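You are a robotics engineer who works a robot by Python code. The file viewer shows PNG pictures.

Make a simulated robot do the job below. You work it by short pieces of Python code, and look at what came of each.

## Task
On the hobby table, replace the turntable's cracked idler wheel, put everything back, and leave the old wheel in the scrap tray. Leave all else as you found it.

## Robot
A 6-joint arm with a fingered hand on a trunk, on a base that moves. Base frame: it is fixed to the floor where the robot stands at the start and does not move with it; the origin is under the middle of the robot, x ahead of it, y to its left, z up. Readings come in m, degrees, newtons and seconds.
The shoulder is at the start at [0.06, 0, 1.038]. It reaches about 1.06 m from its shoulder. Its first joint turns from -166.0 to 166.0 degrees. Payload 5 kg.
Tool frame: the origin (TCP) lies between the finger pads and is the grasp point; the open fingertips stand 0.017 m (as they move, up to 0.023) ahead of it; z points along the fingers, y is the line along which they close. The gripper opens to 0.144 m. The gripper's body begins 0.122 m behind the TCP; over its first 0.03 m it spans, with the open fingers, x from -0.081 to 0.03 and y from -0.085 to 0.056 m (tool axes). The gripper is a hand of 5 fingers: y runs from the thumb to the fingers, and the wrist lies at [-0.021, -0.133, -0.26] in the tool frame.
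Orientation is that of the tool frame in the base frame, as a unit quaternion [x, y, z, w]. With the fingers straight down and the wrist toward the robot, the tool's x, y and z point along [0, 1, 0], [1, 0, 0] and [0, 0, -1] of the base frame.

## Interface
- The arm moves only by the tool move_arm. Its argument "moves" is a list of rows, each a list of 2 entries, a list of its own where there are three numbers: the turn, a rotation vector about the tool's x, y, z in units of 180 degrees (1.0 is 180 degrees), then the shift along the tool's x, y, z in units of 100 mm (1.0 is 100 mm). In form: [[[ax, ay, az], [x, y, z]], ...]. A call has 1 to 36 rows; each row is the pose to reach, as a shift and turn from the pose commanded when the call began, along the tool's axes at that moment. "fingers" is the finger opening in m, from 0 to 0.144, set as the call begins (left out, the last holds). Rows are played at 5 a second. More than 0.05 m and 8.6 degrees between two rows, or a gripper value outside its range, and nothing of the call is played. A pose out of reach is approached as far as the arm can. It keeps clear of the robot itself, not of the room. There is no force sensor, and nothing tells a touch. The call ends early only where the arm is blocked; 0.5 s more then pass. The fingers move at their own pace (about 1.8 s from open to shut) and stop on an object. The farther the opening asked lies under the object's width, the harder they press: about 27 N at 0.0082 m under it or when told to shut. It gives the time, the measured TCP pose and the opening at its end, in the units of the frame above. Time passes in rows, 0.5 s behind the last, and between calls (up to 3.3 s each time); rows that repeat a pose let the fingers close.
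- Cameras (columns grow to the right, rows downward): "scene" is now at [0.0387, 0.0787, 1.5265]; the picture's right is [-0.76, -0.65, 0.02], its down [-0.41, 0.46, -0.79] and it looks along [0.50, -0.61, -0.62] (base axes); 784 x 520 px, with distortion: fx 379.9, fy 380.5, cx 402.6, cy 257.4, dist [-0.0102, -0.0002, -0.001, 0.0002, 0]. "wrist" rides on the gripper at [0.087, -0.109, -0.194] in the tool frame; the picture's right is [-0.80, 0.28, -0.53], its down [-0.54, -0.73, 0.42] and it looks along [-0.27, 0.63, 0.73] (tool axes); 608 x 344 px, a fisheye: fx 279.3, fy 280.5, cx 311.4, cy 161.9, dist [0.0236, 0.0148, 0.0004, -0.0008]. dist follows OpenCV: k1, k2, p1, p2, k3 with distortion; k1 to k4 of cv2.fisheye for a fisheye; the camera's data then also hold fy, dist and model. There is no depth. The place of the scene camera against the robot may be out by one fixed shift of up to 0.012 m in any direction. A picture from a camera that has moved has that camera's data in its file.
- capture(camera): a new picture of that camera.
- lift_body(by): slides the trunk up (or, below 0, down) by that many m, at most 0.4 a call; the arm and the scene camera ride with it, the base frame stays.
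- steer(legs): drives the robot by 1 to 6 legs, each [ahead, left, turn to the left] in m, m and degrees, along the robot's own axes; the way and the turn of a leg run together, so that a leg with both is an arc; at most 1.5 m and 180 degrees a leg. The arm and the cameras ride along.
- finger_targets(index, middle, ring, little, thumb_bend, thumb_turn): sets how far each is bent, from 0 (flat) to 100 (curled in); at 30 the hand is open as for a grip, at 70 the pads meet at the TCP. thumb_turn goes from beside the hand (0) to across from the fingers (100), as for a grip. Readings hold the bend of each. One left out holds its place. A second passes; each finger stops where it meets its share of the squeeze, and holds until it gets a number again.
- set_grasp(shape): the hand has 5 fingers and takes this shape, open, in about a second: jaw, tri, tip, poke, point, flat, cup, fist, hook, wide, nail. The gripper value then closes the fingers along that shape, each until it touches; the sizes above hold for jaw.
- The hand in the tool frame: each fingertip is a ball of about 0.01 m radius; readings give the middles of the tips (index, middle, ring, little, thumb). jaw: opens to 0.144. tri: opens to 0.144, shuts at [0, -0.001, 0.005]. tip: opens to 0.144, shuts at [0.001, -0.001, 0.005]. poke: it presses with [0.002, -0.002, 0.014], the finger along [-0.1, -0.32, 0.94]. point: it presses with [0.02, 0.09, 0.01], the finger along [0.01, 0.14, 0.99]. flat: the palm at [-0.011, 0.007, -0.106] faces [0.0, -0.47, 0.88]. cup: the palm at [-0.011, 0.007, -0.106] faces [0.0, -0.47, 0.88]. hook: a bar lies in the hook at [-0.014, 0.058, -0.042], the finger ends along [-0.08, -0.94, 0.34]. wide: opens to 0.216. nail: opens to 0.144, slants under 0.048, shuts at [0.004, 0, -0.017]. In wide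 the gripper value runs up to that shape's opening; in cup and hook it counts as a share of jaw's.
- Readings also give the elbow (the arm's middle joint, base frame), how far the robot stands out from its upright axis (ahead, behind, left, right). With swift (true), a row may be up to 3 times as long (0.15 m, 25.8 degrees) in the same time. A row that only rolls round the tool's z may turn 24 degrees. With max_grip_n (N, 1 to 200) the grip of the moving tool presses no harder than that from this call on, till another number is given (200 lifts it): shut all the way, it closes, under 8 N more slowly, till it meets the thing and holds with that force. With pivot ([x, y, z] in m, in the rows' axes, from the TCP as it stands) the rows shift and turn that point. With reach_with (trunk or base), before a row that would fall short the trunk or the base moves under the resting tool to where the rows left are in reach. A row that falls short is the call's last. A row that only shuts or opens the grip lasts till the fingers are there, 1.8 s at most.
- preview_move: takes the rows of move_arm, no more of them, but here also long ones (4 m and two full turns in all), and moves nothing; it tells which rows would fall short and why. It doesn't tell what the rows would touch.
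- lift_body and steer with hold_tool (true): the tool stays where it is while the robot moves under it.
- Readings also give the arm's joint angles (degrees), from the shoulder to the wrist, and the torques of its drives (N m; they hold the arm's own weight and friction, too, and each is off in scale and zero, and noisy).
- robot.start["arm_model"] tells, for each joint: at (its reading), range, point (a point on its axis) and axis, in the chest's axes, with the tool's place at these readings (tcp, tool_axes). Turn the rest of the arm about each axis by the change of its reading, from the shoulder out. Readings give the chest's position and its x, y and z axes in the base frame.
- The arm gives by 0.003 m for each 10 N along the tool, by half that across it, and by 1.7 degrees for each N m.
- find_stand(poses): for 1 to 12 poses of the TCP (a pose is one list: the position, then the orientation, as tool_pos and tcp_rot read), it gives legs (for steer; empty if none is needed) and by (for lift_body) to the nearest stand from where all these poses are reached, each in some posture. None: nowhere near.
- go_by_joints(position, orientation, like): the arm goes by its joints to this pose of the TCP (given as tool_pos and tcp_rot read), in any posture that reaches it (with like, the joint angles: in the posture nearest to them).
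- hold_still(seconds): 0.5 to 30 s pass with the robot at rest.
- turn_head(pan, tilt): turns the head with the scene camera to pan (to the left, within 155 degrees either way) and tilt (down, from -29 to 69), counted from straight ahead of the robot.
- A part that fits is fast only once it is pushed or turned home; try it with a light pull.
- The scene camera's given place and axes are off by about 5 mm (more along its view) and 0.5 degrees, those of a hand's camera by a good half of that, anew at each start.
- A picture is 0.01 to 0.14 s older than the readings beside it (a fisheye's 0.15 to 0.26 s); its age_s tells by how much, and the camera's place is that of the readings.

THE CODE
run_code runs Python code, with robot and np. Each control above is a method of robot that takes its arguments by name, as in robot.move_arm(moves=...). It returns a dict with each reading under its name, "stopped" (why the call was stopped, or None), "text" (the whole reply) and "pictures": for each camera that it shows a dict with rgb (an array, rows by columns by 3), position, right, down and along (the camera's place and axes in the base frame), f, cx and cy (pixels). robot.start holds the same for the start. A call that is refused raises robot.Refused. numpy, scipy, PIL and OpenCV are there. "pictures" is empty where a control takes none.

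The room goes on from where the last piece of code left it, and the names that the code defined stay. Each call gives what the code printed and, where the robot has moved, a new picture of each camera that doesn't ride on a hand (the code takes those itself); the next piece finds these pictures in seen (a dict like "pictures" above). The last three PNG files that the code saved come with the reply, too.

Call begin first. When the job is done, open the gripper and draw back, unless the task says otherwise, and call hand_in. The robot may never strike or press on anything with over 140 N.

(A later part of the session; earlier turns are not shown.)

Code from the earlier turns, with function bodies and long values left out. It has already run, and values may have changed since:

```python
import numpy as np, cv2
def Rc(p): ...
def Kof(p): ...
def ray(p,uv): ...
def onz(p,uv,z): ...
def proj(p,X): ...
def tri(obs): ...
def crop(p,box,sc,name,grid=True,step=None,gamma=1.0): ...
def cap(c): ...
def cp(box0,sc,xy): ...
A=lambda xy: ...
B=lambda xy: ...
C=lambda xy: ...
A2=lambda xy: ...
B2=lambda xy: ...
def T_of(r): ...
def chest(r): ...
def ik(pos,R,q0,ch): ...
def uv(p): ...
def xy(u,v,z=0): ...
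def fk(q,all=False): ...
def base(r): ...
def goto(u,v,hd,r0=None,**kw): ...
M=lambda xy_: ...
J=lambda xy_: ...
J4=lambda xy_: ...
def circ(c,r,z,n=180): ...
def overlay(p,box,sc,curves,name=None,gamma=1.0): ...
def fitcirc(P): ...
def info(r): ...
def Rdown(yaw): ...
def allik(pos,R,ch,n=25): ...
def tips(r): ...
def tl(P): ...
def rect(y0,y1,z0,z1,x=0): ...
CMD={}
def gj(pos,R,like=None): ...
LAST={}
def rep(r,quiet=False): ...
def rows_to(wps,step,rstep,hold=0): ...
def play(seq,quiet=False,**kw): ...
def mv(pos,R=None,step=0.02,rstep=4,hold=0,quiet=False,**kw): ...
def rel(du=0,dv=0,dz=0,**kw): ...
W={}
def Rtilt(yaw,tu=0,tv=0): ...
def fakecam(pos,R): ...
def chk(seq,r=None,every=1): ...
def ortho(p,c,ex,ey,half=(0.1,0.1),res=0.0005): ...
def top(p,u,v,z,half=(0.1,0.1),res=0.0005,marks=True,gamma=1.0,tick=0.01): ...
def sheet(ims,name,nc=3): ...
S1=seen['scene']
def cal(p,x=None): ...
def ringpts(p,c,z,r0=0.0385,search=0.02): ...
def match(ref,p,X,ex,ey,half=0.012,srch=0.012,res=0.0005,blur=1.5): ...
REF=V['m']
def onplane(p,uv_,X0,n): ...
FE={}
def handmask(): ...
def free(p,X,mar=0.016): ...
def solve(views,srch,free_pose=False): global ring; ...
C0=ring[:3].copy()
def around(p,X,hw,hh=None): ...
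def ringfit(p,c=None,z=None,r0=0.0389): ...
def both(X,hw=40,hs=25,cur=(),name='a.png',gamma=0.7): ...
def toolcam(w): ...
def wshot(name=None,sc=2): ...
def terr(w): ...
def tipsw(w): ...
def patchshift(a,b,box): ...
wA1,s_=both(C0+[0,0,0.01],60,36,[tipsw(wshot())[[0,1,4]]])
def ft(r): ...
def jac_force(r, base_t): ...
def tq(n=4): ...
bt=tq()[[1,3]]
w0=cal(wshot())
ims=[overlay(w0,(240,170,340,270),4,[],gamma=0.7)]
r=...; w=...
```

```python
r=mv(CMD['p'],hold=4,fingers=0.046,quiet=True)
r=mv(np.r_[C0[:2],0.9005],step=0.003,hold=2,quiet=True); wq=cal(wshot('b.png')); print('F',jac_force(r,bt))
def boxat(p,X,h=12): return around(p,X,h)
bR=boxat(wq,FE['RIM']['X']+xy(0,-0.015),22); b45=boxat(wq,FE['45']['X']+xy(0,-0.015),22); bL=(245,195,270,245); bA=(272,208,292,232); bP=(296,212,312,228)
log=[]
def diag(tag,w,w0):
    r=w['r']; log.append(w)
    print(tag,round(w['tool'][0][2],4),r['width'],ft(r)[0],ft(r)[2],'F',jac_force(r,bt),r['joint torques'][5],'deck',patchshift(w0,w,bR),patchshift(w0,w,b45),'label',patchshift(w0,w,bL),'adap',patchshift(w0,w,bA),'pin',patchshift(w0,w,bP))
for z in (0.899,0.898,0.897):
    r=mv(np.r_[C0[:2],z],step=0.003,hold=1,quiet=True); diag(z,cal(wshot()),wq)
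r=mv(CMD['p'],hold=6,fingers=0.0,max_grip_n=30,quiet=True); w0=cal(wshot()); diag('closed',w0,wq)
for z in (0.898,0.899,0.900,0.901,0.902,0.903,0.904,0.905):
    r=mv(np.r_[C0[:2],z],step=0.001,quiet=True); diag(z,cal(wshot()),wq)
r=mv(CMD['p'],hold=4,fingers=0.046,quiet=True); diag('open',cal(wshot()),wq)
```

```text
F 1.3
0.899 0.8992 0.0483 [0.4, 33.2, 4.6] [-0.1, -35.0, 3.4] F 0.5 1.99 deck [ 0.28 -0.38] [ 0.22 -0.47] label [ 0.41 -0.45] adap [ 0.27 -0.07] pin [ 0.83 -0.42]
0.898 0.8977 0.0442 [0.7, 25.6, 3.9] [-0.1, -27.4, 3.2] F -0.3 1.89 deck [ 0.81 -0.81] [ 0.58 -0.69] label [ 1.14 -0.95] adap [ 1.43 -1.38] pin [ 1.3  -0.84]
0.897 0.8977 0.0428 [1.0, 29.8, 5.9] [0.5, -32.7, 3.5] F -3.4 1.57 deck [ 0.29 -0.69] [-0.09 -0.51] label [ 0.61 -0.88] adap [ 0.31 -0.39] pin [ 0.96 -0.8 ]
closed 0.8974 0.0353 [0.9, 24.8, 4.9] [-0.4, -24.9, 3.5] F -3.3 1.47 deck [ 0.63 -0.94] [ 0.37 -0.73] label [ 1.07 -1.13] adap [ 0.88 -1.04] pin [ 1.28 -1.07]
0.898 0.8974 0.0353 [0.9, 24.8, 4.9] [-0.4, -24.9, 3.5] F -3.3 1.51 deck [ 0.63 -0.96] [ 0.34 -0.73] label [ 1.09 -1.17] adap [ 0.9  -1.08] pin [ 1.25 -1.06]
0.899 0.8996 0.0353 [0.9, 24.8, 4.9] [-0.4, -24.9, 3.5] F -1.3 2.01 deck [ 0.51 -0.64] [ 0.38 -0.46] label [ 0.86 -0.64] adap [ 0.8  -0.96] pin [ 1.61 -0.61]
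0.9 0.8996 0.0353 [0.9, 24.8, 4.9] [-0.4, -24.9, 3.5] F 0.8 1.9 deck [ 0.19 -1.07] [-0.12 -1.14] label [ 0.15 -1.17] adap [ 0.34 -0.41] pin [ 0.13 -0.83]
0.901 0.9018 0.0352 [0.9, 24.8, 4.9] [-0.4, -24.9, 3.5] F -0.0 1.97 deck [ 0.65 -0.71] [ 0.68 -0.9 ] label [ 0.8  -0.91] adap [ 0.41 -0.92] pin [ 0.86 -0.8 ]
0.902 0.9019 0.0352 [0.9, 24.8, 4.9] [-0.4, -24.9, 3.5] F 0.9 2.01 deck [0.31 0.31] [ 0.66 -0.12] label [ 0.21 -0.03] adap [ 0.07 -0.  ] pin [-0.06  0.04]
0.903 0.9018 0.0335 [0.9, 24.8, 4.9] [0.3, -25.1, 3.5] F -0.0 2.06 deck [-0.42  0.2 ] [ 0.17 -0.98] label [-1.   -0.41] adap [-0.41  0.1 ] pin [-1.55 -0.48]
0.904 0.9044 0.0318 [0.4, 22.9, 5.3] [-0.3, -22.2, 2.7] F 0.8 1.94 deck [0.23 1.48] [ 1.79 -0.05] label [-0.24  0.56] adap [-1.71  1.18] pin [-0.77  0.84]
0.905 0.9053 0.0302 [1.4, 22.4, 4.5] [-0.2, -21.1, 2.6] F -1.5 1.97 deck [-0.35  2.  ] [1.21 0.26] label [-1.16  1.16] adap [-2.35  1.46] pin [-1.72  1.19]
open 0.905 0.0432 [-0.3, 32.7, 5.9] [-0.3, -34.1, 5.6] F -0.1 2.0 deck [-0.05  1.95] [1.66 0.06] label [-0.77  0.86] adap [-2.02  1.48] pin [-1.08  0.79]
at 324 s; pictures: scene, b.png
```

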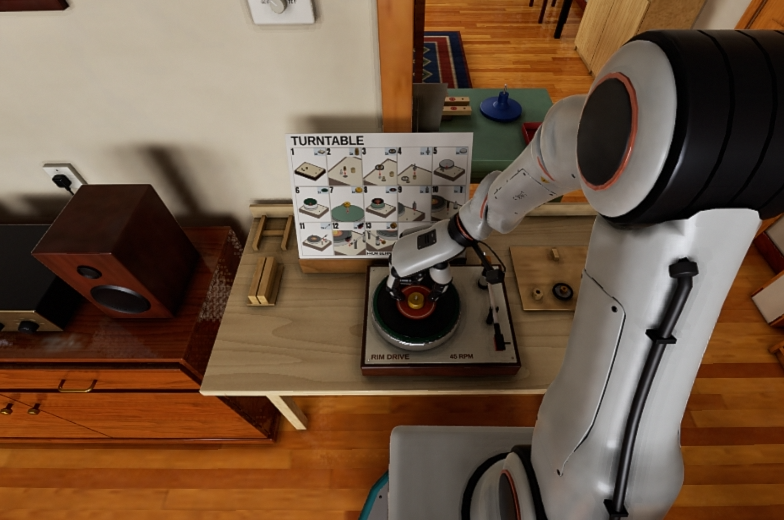

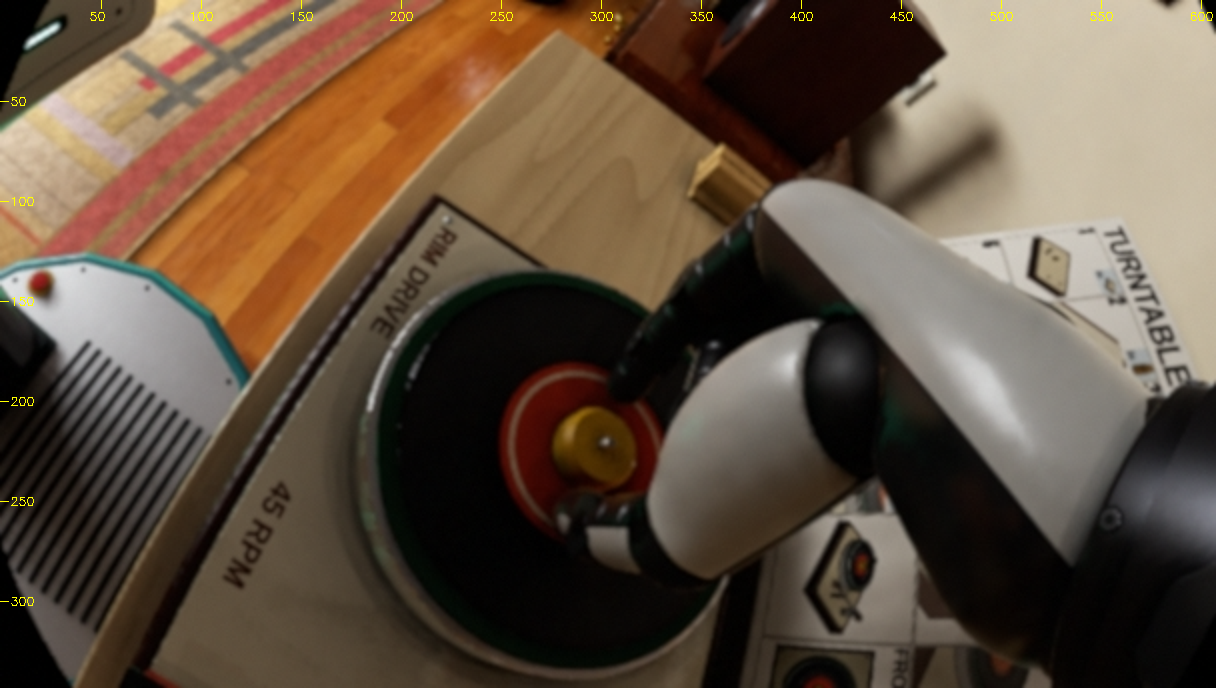

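```python
r=mv(np.r_[C0[:2],0.935],step=0.008,quiet=True)
r=robot.set_grasp(shape='nail')
r=mv(CMD['p'],hold=6,fingers=0.047,max_grip_n=8); print(r['fingertips'])
R90=Rdown(90)
def tcp_for(X,off,R=None): return np.array(X)-(R or CMD['R']).apply(off)
pn=tcp_for(C0,[0.0035,0,0]); 
r=mv(np.r_[pn[:2],0.884],step=0.006,hold=2); wq=cal(wshot()); bt=tq()[[1,3]]; f0=ft(r)
bR=boxat(wq,FE['RIM']['X']+xy(0,-0.015),22); b45=boxat(wq,FE['45']['X']+xy(0,-0.015),22)
for z in np.arange(0.881,0.8729,-0.001):
    r=mv(np.r_[pn[:2],z],step=0.003,quiet=True); w=cal(wshot()); F=jac_force(r,bt)
    print(round(z,4),round(w['tool'][0][2],4),r['width'],ft(r)[0],ft(r)[2],'F',F,r['joint torques'][5],patchshift(wq,w,bR))
    if F<-2 or (ft(r)[0]!=f0[0] and ft(r)[2]!=f0[2]): break
w,s_=both(C0+[0,0,0.01],60,36,[tipsw(w)[[0,4]]])
```

```text
t 328.6 uv [ 0.631  -0.1065  0.9351] err mm [-0.1 -1.3  0.1] deg [ 0.11  0.02 -0.02] w 0.0457 stop None q [-0.8, 16.3, 0.0, 124.6, 34.5, 59.9, -142.1]
[[0.0024, 0.0335, -0.0155], [-0.0115, -0.0061, -0.0675], [-0.0348, -0.0106, -0.0791], [-0.0516, -0.0116, -0.0883], [0.002, -0.0353, -0.0179]]
t 330.9 uv [ 0.6341 -0.1068  0.8837] err mm [-0.5 -1.6 -0.3] deg [ 0.11  0.02 -0.02] w 0.0457 stop None q [-0.9, 23.6, 0.0, 124.1, 40.7, 55.0, -147.7]
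0.881 0.8803 0.0457 [2.4, 33.5, -15.5] [2.0, -35.3, -17.9] F 0.5 2.01 [ 0.61 -0.85]
0.88 0.88 0.0457 [2.4, 33.5, -15.5] [2.0, -35.3, -17.9] F 0.9 1.98 [ 0.23 -2.26]
0.879 0.8775 0.0457 [2.4, 33.5, -15.5] [2.0, -35.3, -17.9] F -0.2 1.99 [ 1.06 -2.57]
0.878 0.8775 0.0457 [2.4, 33.5, -15.5] [2.0, -35.3, -17.9] F 0.3 2.01 [ 1.17 -2.54]
0.877 0.8776 0.0457 [2.4, 33.5, -15.5] [2.0, -35.3, -17.9] F 0.1 1.93 [ 1.7  -3.19]
0.876 0.8757 0.0447 [2.4, 33.5, -15.5] [2.0, -35.3, -17.9] F -2.0 1.59 [ 1.63 -3.54]
0.875 0.8756 0.0447 [2.4, 33.5, -15.5] [2.0, -35.3, -17.9] F -2.5 1.59 [ 1.34 -3.86]
at 336 s; pictures: scene, a.png
```

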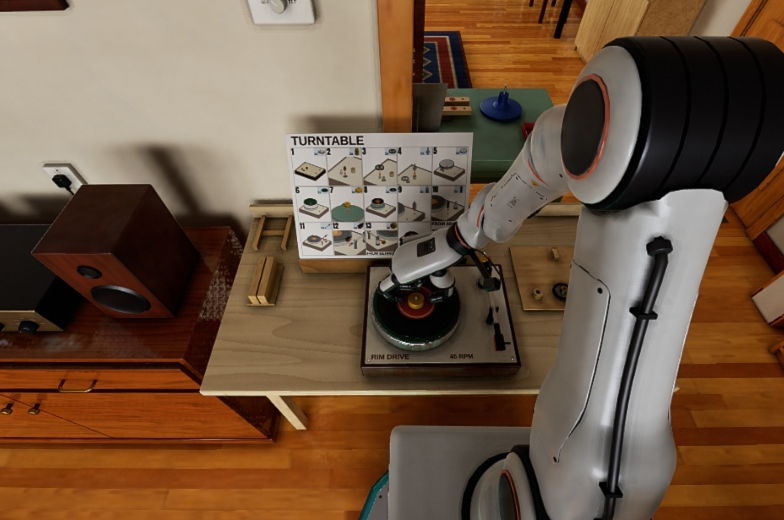

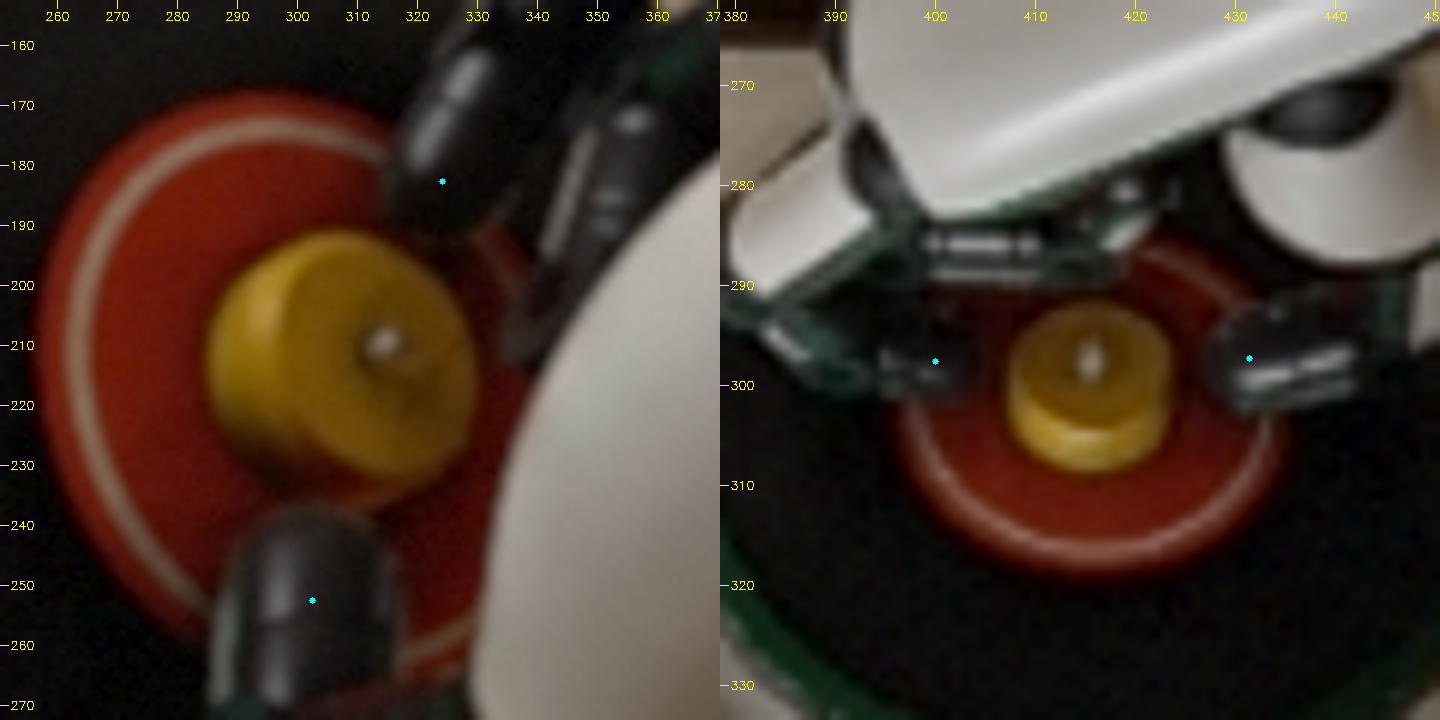

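```python
bL=(252,185,278,235); bA=(282,198,302,225); bP=(306,202,322,218)
wq=w
r=mv(CMD['p'],hold=6,fingers=0.0,max_grip_n=8,quiet=True); w0=cal(wshot()); diag('closed',w0,wq)
ims=[overlay(w0,(250,160,360,270),4,[],gamma=0.7)]
for z in (0.877,0.879,0.881,0.884,0.887):
    r=mv(np.r_[pn[:2],z],step=0.002,quiet=True); w=cal(wshot()); diag(z,w,w0); print(ringfit(w))
    ims.append(overlay(w,(250,160,360,270),4,[],gamma=0.7))
sheet(ims,'a.png',3)
```

```text
closed 0.8754 0.0304 [3.3, 24.8, -16.0] [3.3, -25.6, -17.7] F -2.7 1.49 deck [ 0.19 -0.48] [-0.05 -0.55] label [-0.02 -0.13] adap [-0.07  0.73] pin [-0.2   0.22]
0.877 0.8779 0.0292 [2.8, 23.3, -15.4] [3.3, -25.6, -17.7] F 0.5 2.04 deck [-0.4  0.9] [-0.06  0.79] label [-0.71  1.07] adap [-0.68  0.09] pin [-0.35  1.1 ]
(array([ 0.6315, -0.1035]), np.float64(0.03909), array([ 0.6311, -0.1041,  0.883 ]), 15)
0.879 0.8792 0.0294 [2.8, 23.3, -15.4] [1.6, -26.0, -17.9] F 1.4 1.94 deck [-0.38  1.55] [0.54 0.72] label [-0.98  1.38] adap [-0.61  0.93] pin [-1.56  1.08]
(array([ 0.6316, -0.1059]), np.float64(0.03928), array([ 0.6308, -0.1069,  0.8839]), 14)
0.881 0.8802 0.0294 [2.5, 24.9, -16.4] [3.1, -25.9, -18.4] F 0.8 1.85 deck [-0.68  2.45] [0.91 0.99] label [-1.76  2.01] adap [-0.41  0.64] pin [-2.59  1.13]
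(array([ 0.6306, -0.1059]), np.float64(0.039), array([ 0.6304, -0.1062,  0.8826]), 15)
0.884 0.8848 0.029 [3.0, 23.0, -15.6] [3.1, -25.9, -18.4] F -0.2 1.95 deck [-1.85  4.68] [0.87 2.41] label [-3.56  3.96] adap [-1.09  1.3 ] pin None
(array([ 0.6313, -0.1051]), np.float64(0.03939), array([ 0.6302, -0.1065,  0.8846]), 15)
0.887 0.8864 0.029 [3.0, 23.0, -15.6] [3.1, -25.9, -18.4] F -0.5 1.99 deck [-2.12  5.32] [1.36 2.01] label [-4.38  4.22] adap [-0.77  1.06] pin None
(array([ 0.6315, -0.1039]), np.float64(0.03915), array([ 0.631 , -0.1047,  0.8834]), 18)
at 342 s; pictures: scene, a.png
```

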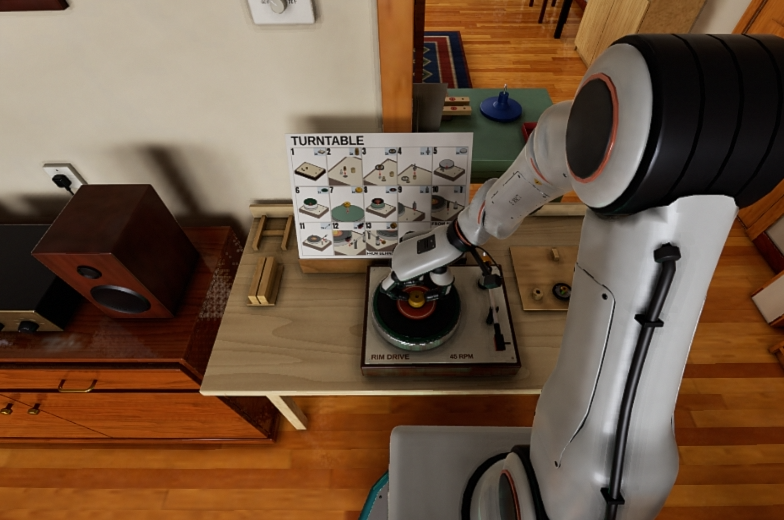

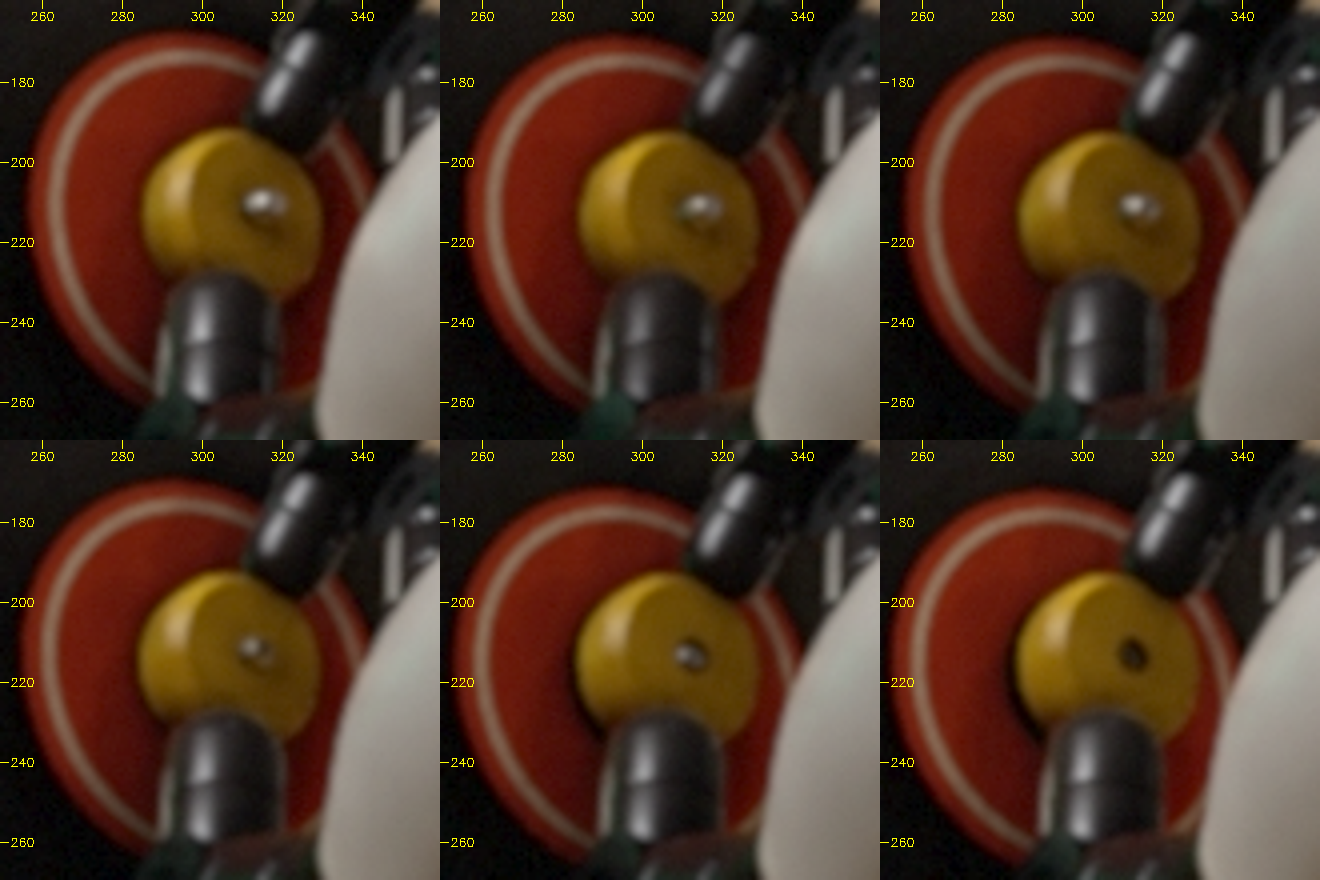

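```python
wAseat=w0; PN=pn.copy()
r=mv(np.r_[pn[:2],0.90],step=0.003,quiet=True); wa=cal(wshot())
r=mv(np.r_[pn[:2],0.97],step=0.008,hold=1); wA3=cal(wshot('a.png')); sA3=cal(cap('scene'))
print(patchshift(w0,wa,bA),patchshift(w0,wA3,bA),ringfit(wA3),ringfit(sA3))
W2=lambda xy_:cp((0,0),2,xy_)
for k,a_,b_ in [('hub',(506,420),(565,457)),('sock',(487,329),(586,371)),('boardFL',(423,286),(543,309))]:
    X,e=tri([(cal(W[4]),W2(a_)),(cal(W[5]),W2(b_)),(cal(REF),{'hub':M((1258,345)),'sock':M((1110,362)),'boardFL':M((1032,458))}[k])]); print(k,uv(X),e)
sheet([top(cal(p),0.57,-0.54,z,(0.07,0.07),0.0004) for z in (0.82,0.83) for p in (W[4],W[5],REF)],'b.png')
```

```text
t 345.3 uv [ 0.6356 -0.1059  0.9688] err mm [ 1.  -0.7 -1.2] deg [-0.03  0.23 -0.14] w 0.0286 stop None q [-0.9, 12.9, 0.0, 123.1, 30.5, 63.8, -138.7]
[-2.5   1.38] [-3.6   3.14] (array([ 0.6331, -0.1041]), np.float64(0.03906), array([ 0.6327, -0.1045,  0.8832]), 34) (array([ 0.6313, -0.1056]), np.float64(0.03897), array([ 0.6306, -0.1056,  0.8833]), 44)
hub [ 0.7117 -0.4754  0.8141] [[-0.0, -0.5], [-0.4, 0.4], [-0.0, -0.2]]
sock [ 0.706  -0.4103  0.807 ] [[0.4, -0.3], [-0.2, 0.1], [0.1, 0.2]]
boardFL [ 0.6657 -0.3728  0.7882] [[0.4, -0.6], [0.3, 0.4], [0.3, 0.5]]
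at 345 s; pictures: scene, a.png, b.png
```

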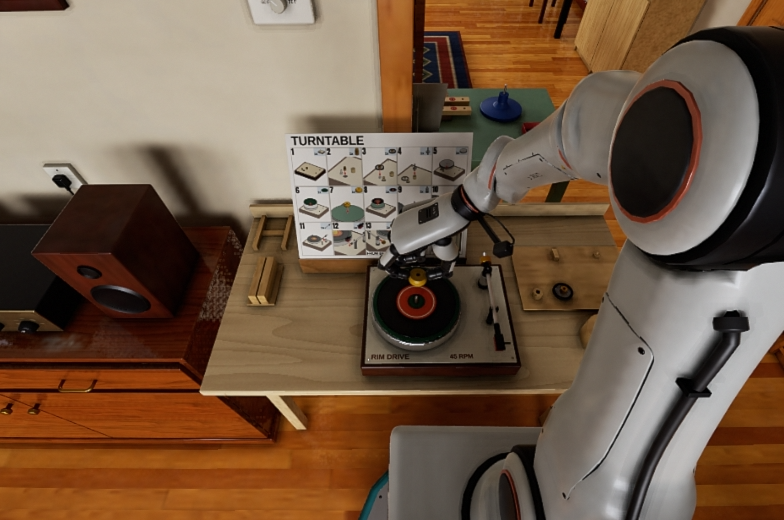

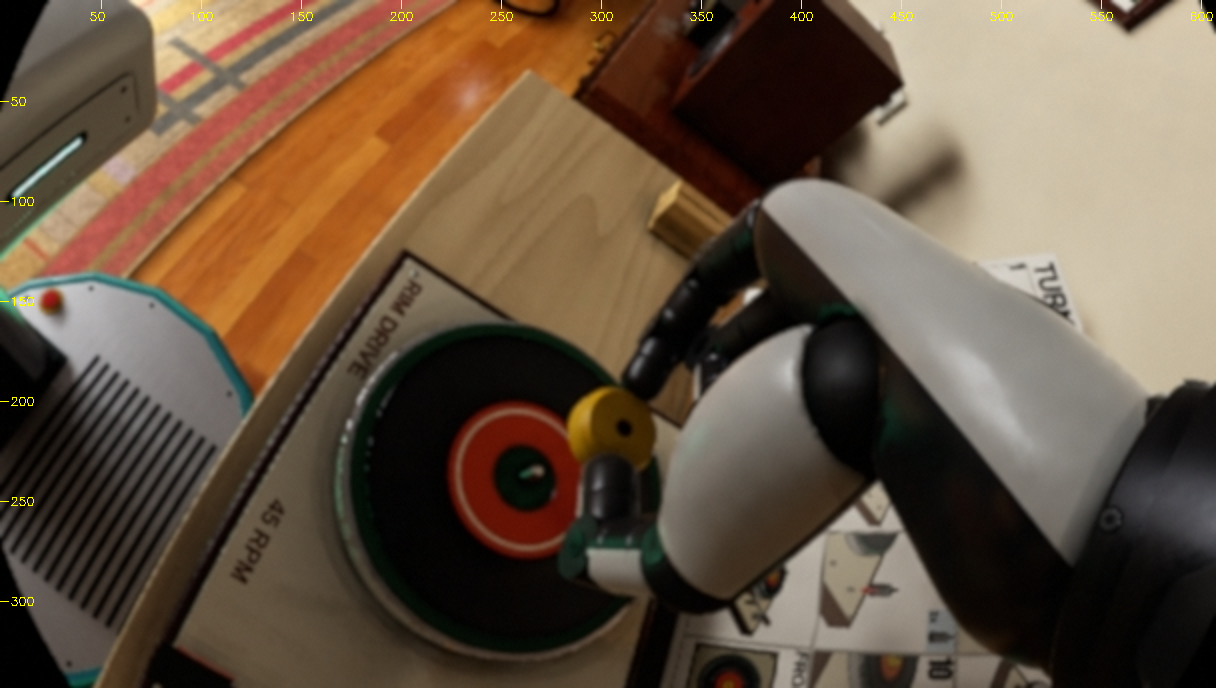

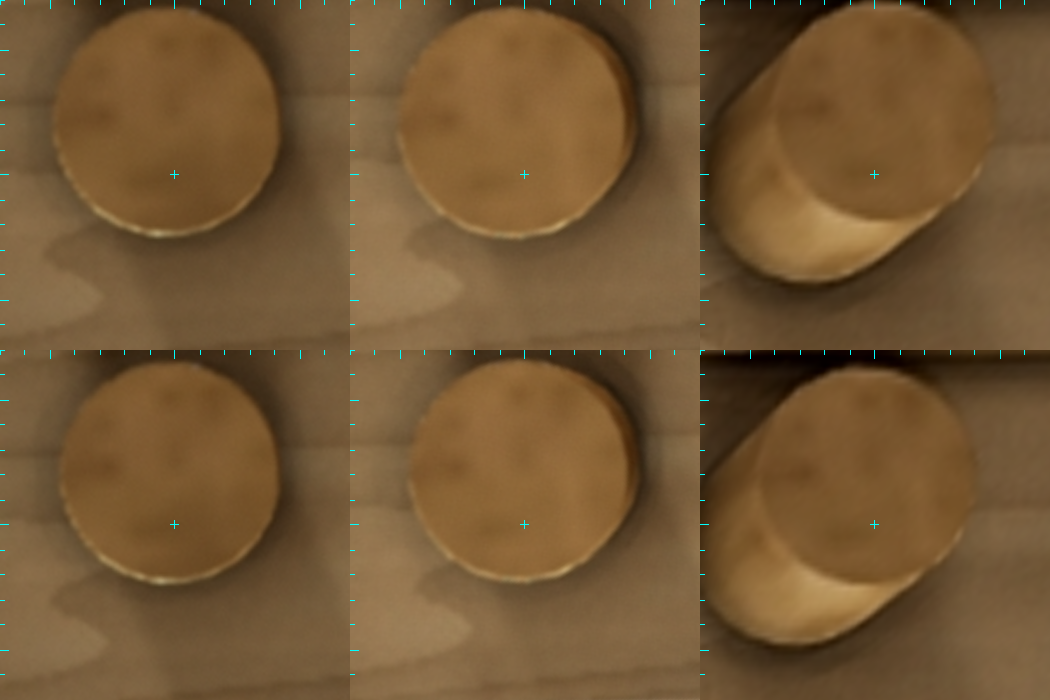

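```python
BLK=xy(0.591,-0.538,0.832); R70=Rdown(70)
pb=tcp_for(BLK,[0.0035,0,0],R70)
seq=rows_to([(np.r_[pb[:2],0.96],R70),(np.r_[pb[:2],0.86],R70)],0.012,3); chk(seq,every=3)
r=play(seq)
r=mv(np.r_[pb[:2],0.838],step=0.004,hold=1); wq=cal(wshot()); bt=tq()[[1,3]]
ims=[overlay(wq,(250,160,360,270),4,[],gamma=0.7)]
bH=(304,205,322,222)
for z in (0.835,0.833,0.831,0.829,0.8275):
    r=mv(np.r_[pb[:2],z],step=0.002,quiet=True); w=cal(wshot()); F=jac_force(r,bt)
    print(z,round(w['tool'][0][2],4),r['width'],'F',F,r['joint torques'][5],patchshift(wq,w,bH)); ims.append(overlay(w,(250,160,360,270),4,[],gamma=0.7))
    if F<-2.5: break
sheet(ims,'a.png')
```

```text
max step [4.9322 0.    ] end q [  51.   39.    0.  101.   13.   77. -165.]
t 355.9 uv [ 0.5949 -0.5385  0.8598] err mm [ 0.6  0.7 -0.2] deg [0.12 0.23 0.02] w 0.0281 stop None q [51.0, 39.1, 0.0, 101.2, 12.7, 77.3, -164.7]
t 357.5 uv [ 0.5947 -0.5385  0.838 ] err mm [0.4 0.7 0. ] deg [0.   0.11 0.02] w 0.0281 stop None q [51.1, 41.7, 0.0, 100.7, 14.0, 75.2, -165.4]
0.835 0.835 0.0277 F -0.2 2.19 [ 0.35 -0.79]
0.833 0.8328 0.0277 F 0.8 2.21 [ 0.39 -0.74]
0.831 0.8313 0.0281 F -0.6 2.29 [ 0.39 -0.2 ]
0.829 0.8296 0.0281 F -0.5 2.19 [ 0.39 -0.15]
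0.8275 0.8276 0.0281 F 1.2 2.17 [ 0.47 -0.2 ]
at 362 s; pictures: scene, a.png
```

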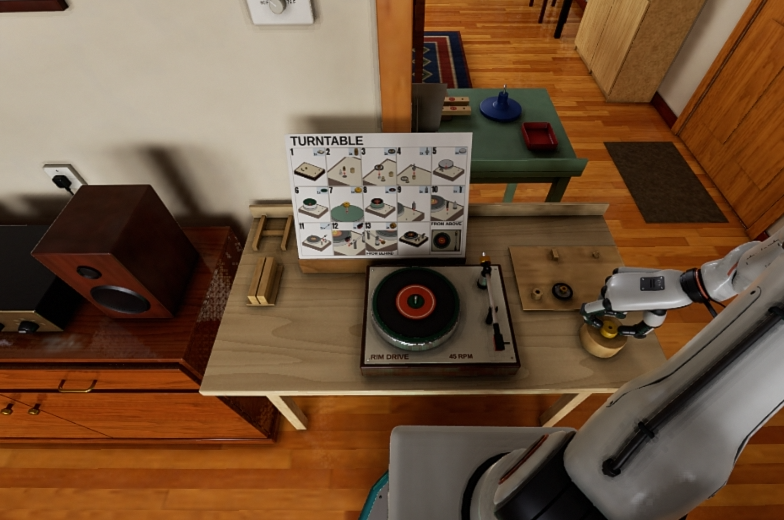

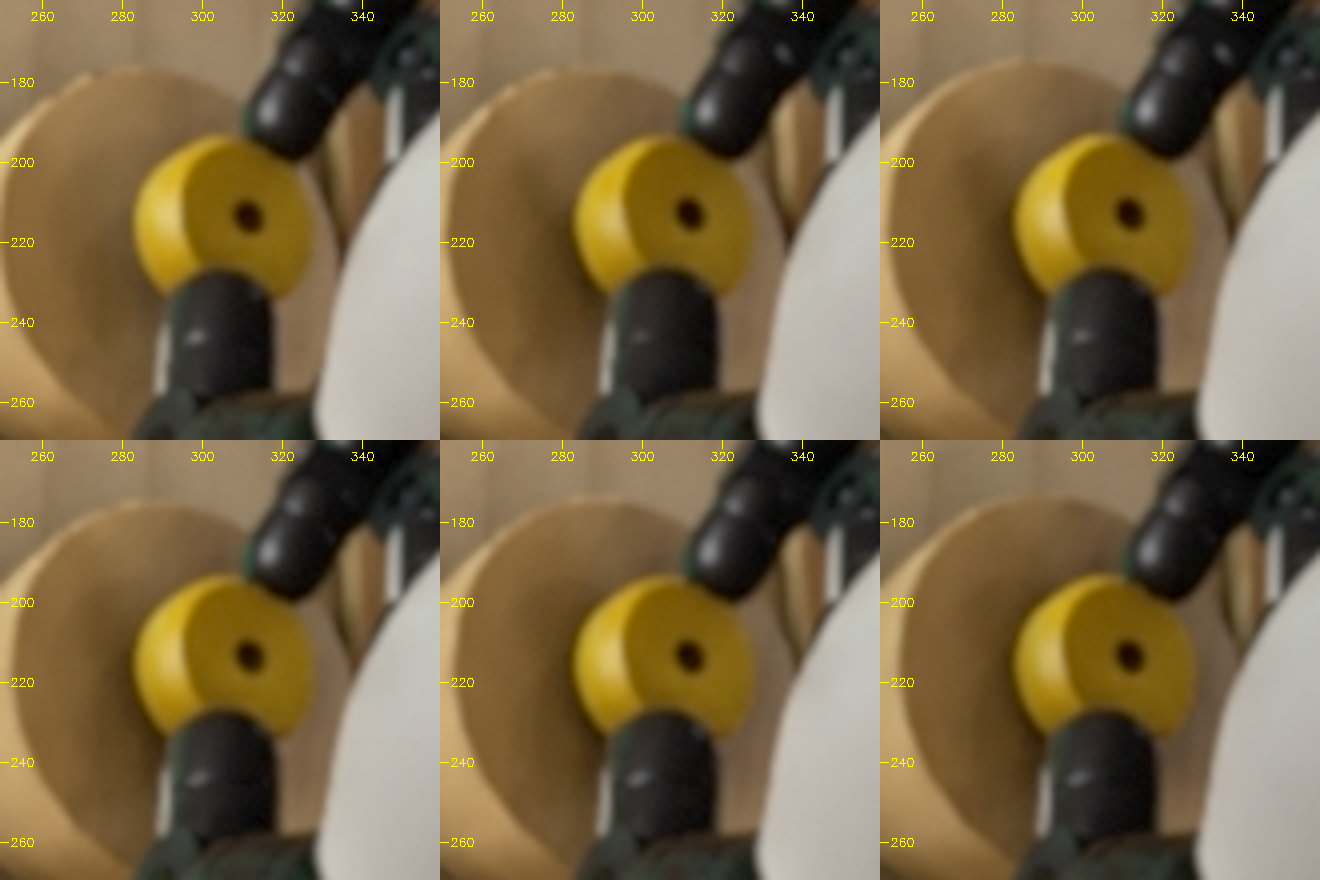

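```python
ims=[]
for z in (0.826,0.8245,0.823,0.8215):
    r=mv(np.r_[pb[:2],z],step=0.002,quiet=True); w=cal(wshot()); F=jac_force(r,bt); sh=patchshift(wq,w,bH)
    print(z,round(w['tool'][0][2],4),r['width'],'F',F,r['joint torques'][5],sh); ims.append(overlay(w,(250,160,360,270),4,[],gamma=0.7))
    if F<-2 or sh[0]>1.0: break
sheet(ims,'a.png')
```

```text
0.826 0.8262 0.0281 F -0.6 2.18 [ 0.41 -0.16]
0.8245 0.8245 0.0281 F 0.9 2.19 [ 0.45 -0.21]
0.823 0.8243 0.0285 F -0.4 2.07 [ 0.38 -0.19]
0.8215 0.8234 0.0287 F -4.3 1.7 [ 0.69 -0.74]
at 364 s; pictures: scene, a.png
```

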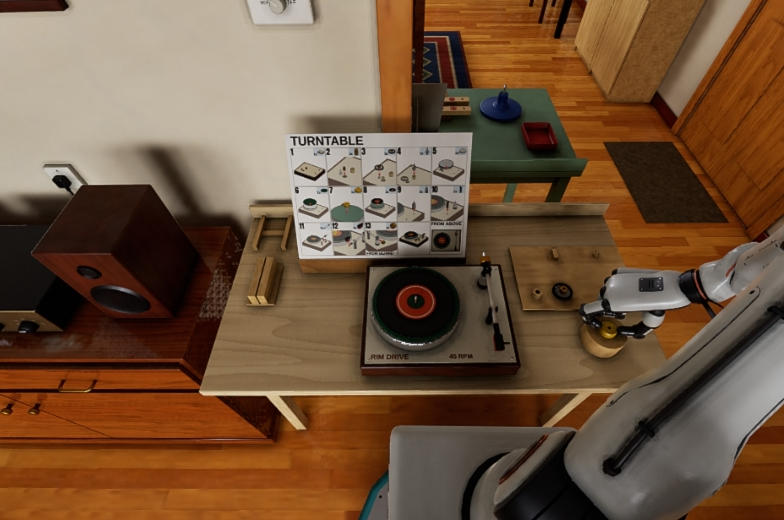

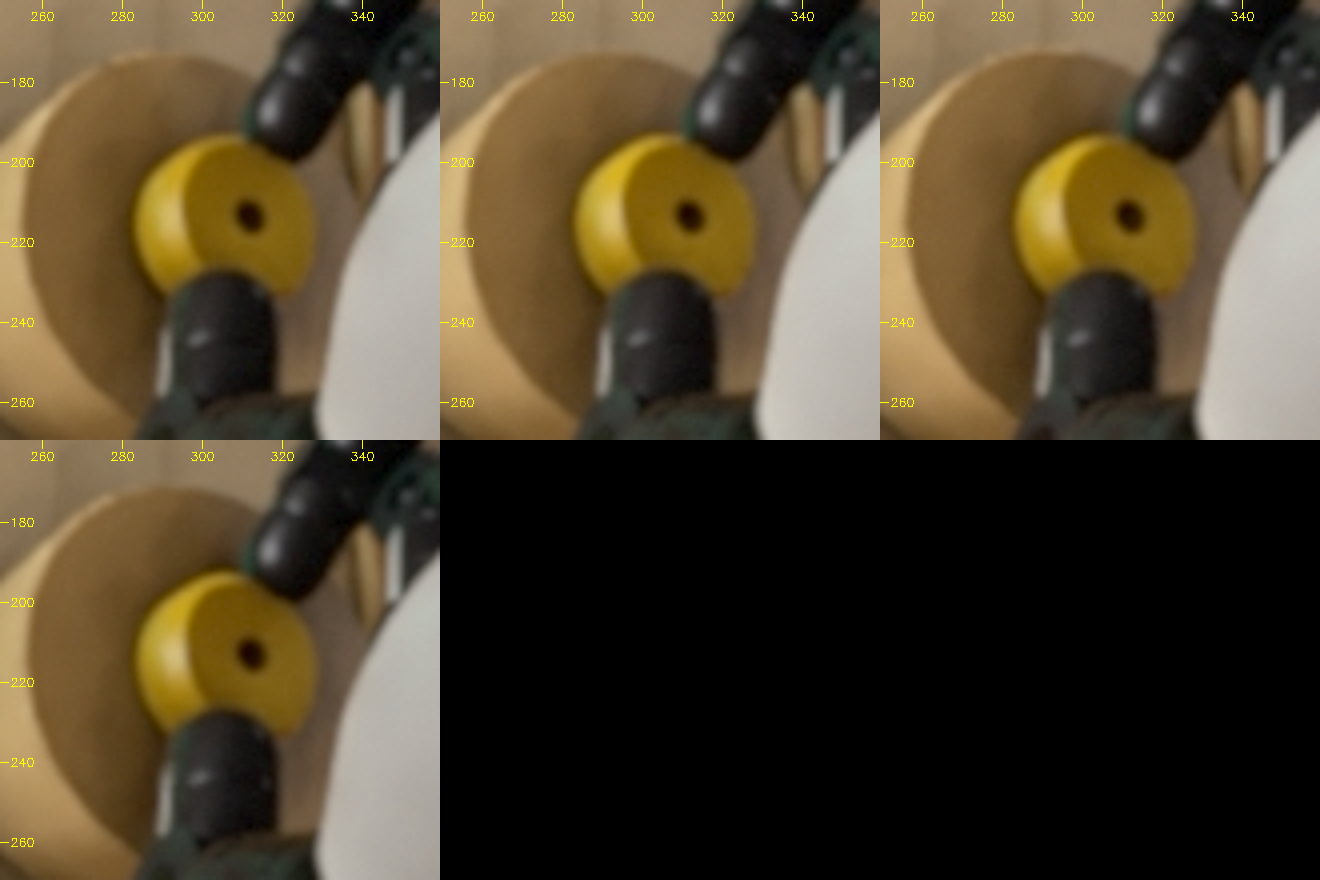

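```python
r=mv(np.r_[pb[:2],0.8235],step=0.002,quiet=True)
r=mv(CMD['p'],hold=6,fingers=0.047,quiet=True); wBrel=cal(wshot()); PB=pb.copy()
r=mv(np.r_[pb[:2],0.86],step=0.006,quiet=True); wB=cal(wshot())
r=mv(np.r_[pb[:2],0.97],step=0.015,quiet=True)
r=mv(xy(0.66,-0.21,0.96),Rtilt(90,15,-25),hold=2); w1=cal(wshot())
r=mv(np.r_[pn[:2],0.92],R90,step=0.012,hold=2); w2=cal(wshot()); s2=cal(cap('scene'))
cur=[circ(C0,0.0035,0.880,12),circ(C0,0.0035,0.895,12),C0[None]+np.array([[0,0,0.018]]*2)]
sheet([overlay(p,around(p,C0+[0,0,0.006],h),600//(2*h),c,gamma=0.6) for c in ([],cur) for p,h in ((w1,25),(w2,25),(s2,12))],'a.png')
sheet([overlay(p,(250,160,360,270),4,[],gamma=0.7) for p in (wBrel,wB)],'b.png',2)
```

```text
t 373.7 uv [ 0.6251 -0.3935  0.9673] err mm [ -34.9 -183.5    7.3] deg [-6.21 16.08 -9.55] w 0.0443 stop None q [41.5, 18.5, 0.0, 118.8, 23.3, 80.7, -172.3]
t 377.1 uv [ 0.6054 -0.2908  0.9217] err mm [ -29.2 -185.7    1.7] deg [-6.13 16.09 -9.48] w 0.0443 stop None q [19.0, 24.4, 0.0, 114.8, 9.0, 75.3, -134.5]
at 377 s; pictures: scene, a.png, b.png
```

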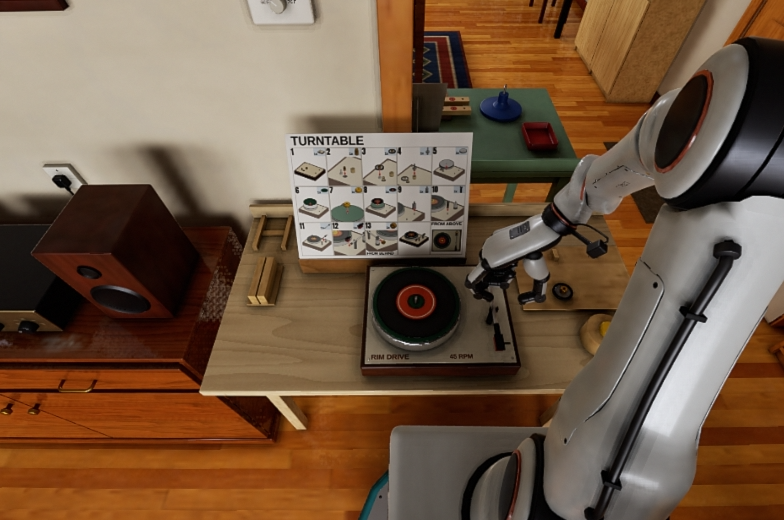

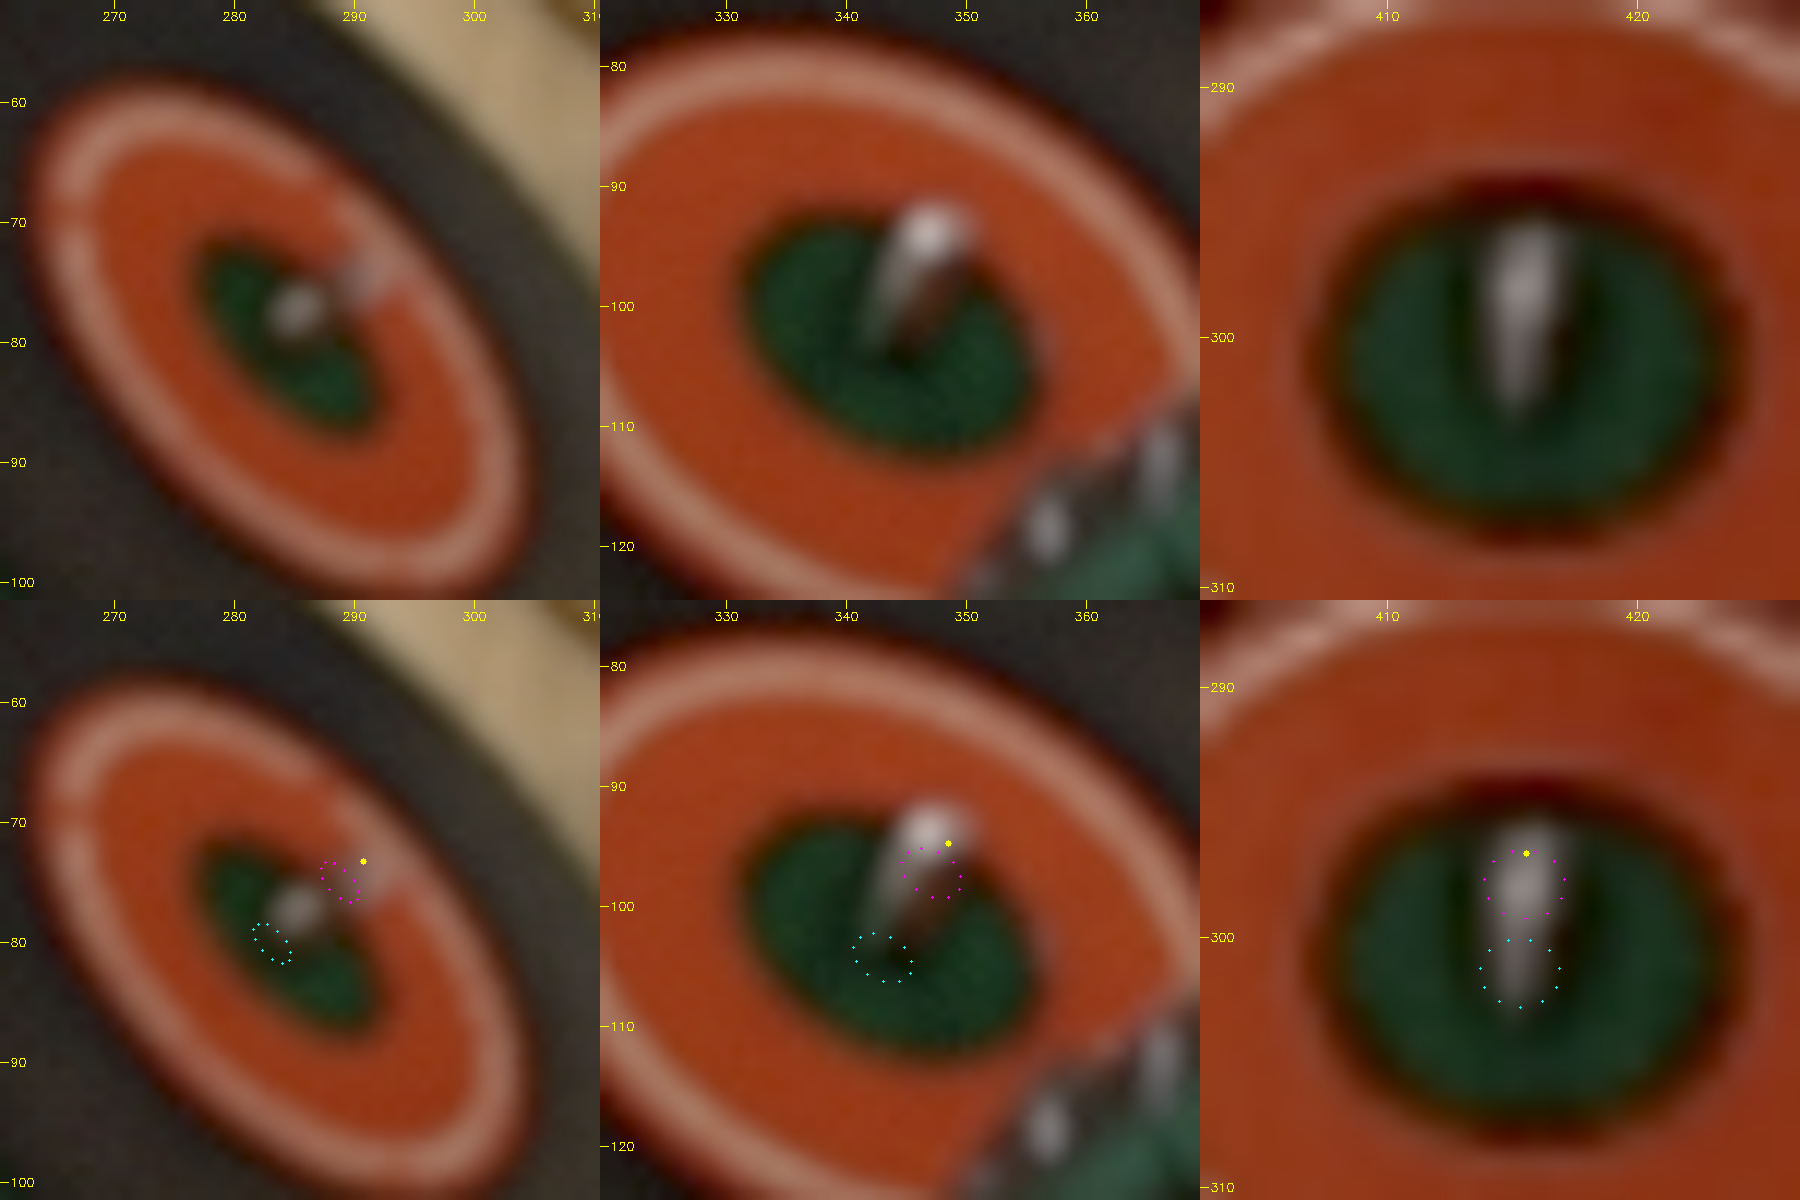

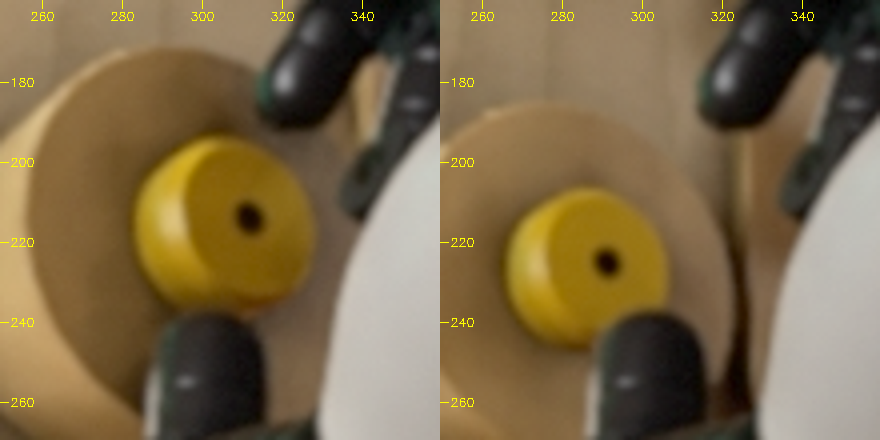

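```python
print(r['text'][:300])
CMD['p'],CMD['R']=toolcam(cap('wrist'))
class Off(Exception): pass
def chk(seq,r=None,every=1,say=True):
    r=r or LAST['r']; ch=chest(r); q=np.array(r['joint angles']); out=[]; ok=True
    for p,R in seq[::every]+[seq[-1]]:
        q2,e=ik(p,R,q,ch); out.append((np.abs(q2-q).max(),e)); q=q2
        if e>1e-3 or abs(q[6])>170.5 or q[3]>145.5: print('unreachable',uv(p),np.round(q)); ok=False; break
    if say: print('max step',np.round(np.max(out,0),4),'end q',np.round(q))
    return ok
def play(seq,quiet=False,tol=0.008,**kw):
    if np.linalg.norm(seq[-1][0]-CMD['p'])>0.02 or len(seq)>12 or (seq[-1][1]*CMD['R'].inv()).magnitude()>0.05:
        if not chk(seq,every=2,say=False): raise Off('precheck')
    for i in range(0,len(seq),36):
        part=seq[i:i+36]; p0,R0=CMD['p'],CMD['R']
        rows=[[((R0.inv()*R).as_rotvec()/np.pi).tolist(),(R0.inv().apply(p-p0)*10).tolist()] for p,R in part]
        r=robot.move_arm(moves=rows,**kw); kw.pop('fingers',None)
        CMD['p'],CMD['R']=part[-1]
        pos,R=T_of(r)
        if r['stopped'] or np.linalg.norm(pos-CMD['p'])>tol or (R*CMD['R'].inv()).magnitude()>0.05 or not r['text'].startswith('time_s'):
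            rep(r); print('TEXT',r['text'][:400])
            if r['stopped'] or np.linalg.norm(pos-CMD['p'])>tol or (R*CMD['R'].inv()).magnitude()>0.05:
                CMD['p'],CMD['R']=toolcam(cap('wrist')); raise Off('fell short')
    rep(r,quiet); return r
r=rel(dz=0.07,step=0.01)
r=gj(xy(0.62,-0.16,1.0),R90,[5,10,0,122,22,72,-142])
s3=cal(cap('scene'))
sheet([crop(p,(465,240,535,370),7,None,gamma=0.7) for p in (S1,s2,s3)],'a.png')
```

```text
time_s: 377.1
tool_pos: [0.4939, -0.4551, 0.9217]
tcp_rot: [0.227, 0.962, -0.032, -0.146]
width: 0.0443
shape: nail
bend: [67.0, 93.0, 95.0, 96.0, 48.0, 100.0]
fingertips: [[0.0023, 0.0336, -0.0159], [-0.0111, -0.005, -0.0679], [-0.0352, -0.0104, -0.0789], [-0.0521, -0.0118, -0.0868], [0.0027, -0.03
t 379.0 uv [ 0.605  -0.289   0.9915] err mm [-0.2 -1.4  0.3] deg [ 0.03 -0.16 -0.03] w 0.0443 stop None q [18.9, 16.9, 0.0, 113.4, 3.8, 84.9, -133.3]
t 380.2 uv [ 0.6196 -0.16    1.0002] err mm [-0.4 -0.   0.2] deg [-0.5   0.27 -0.02] w 0.0443 stop None q [6.1, 7.8, 0.0, 124.0, 22.8, 71.6, -141.7]
at 380 s; pictures: scene, a.png
```

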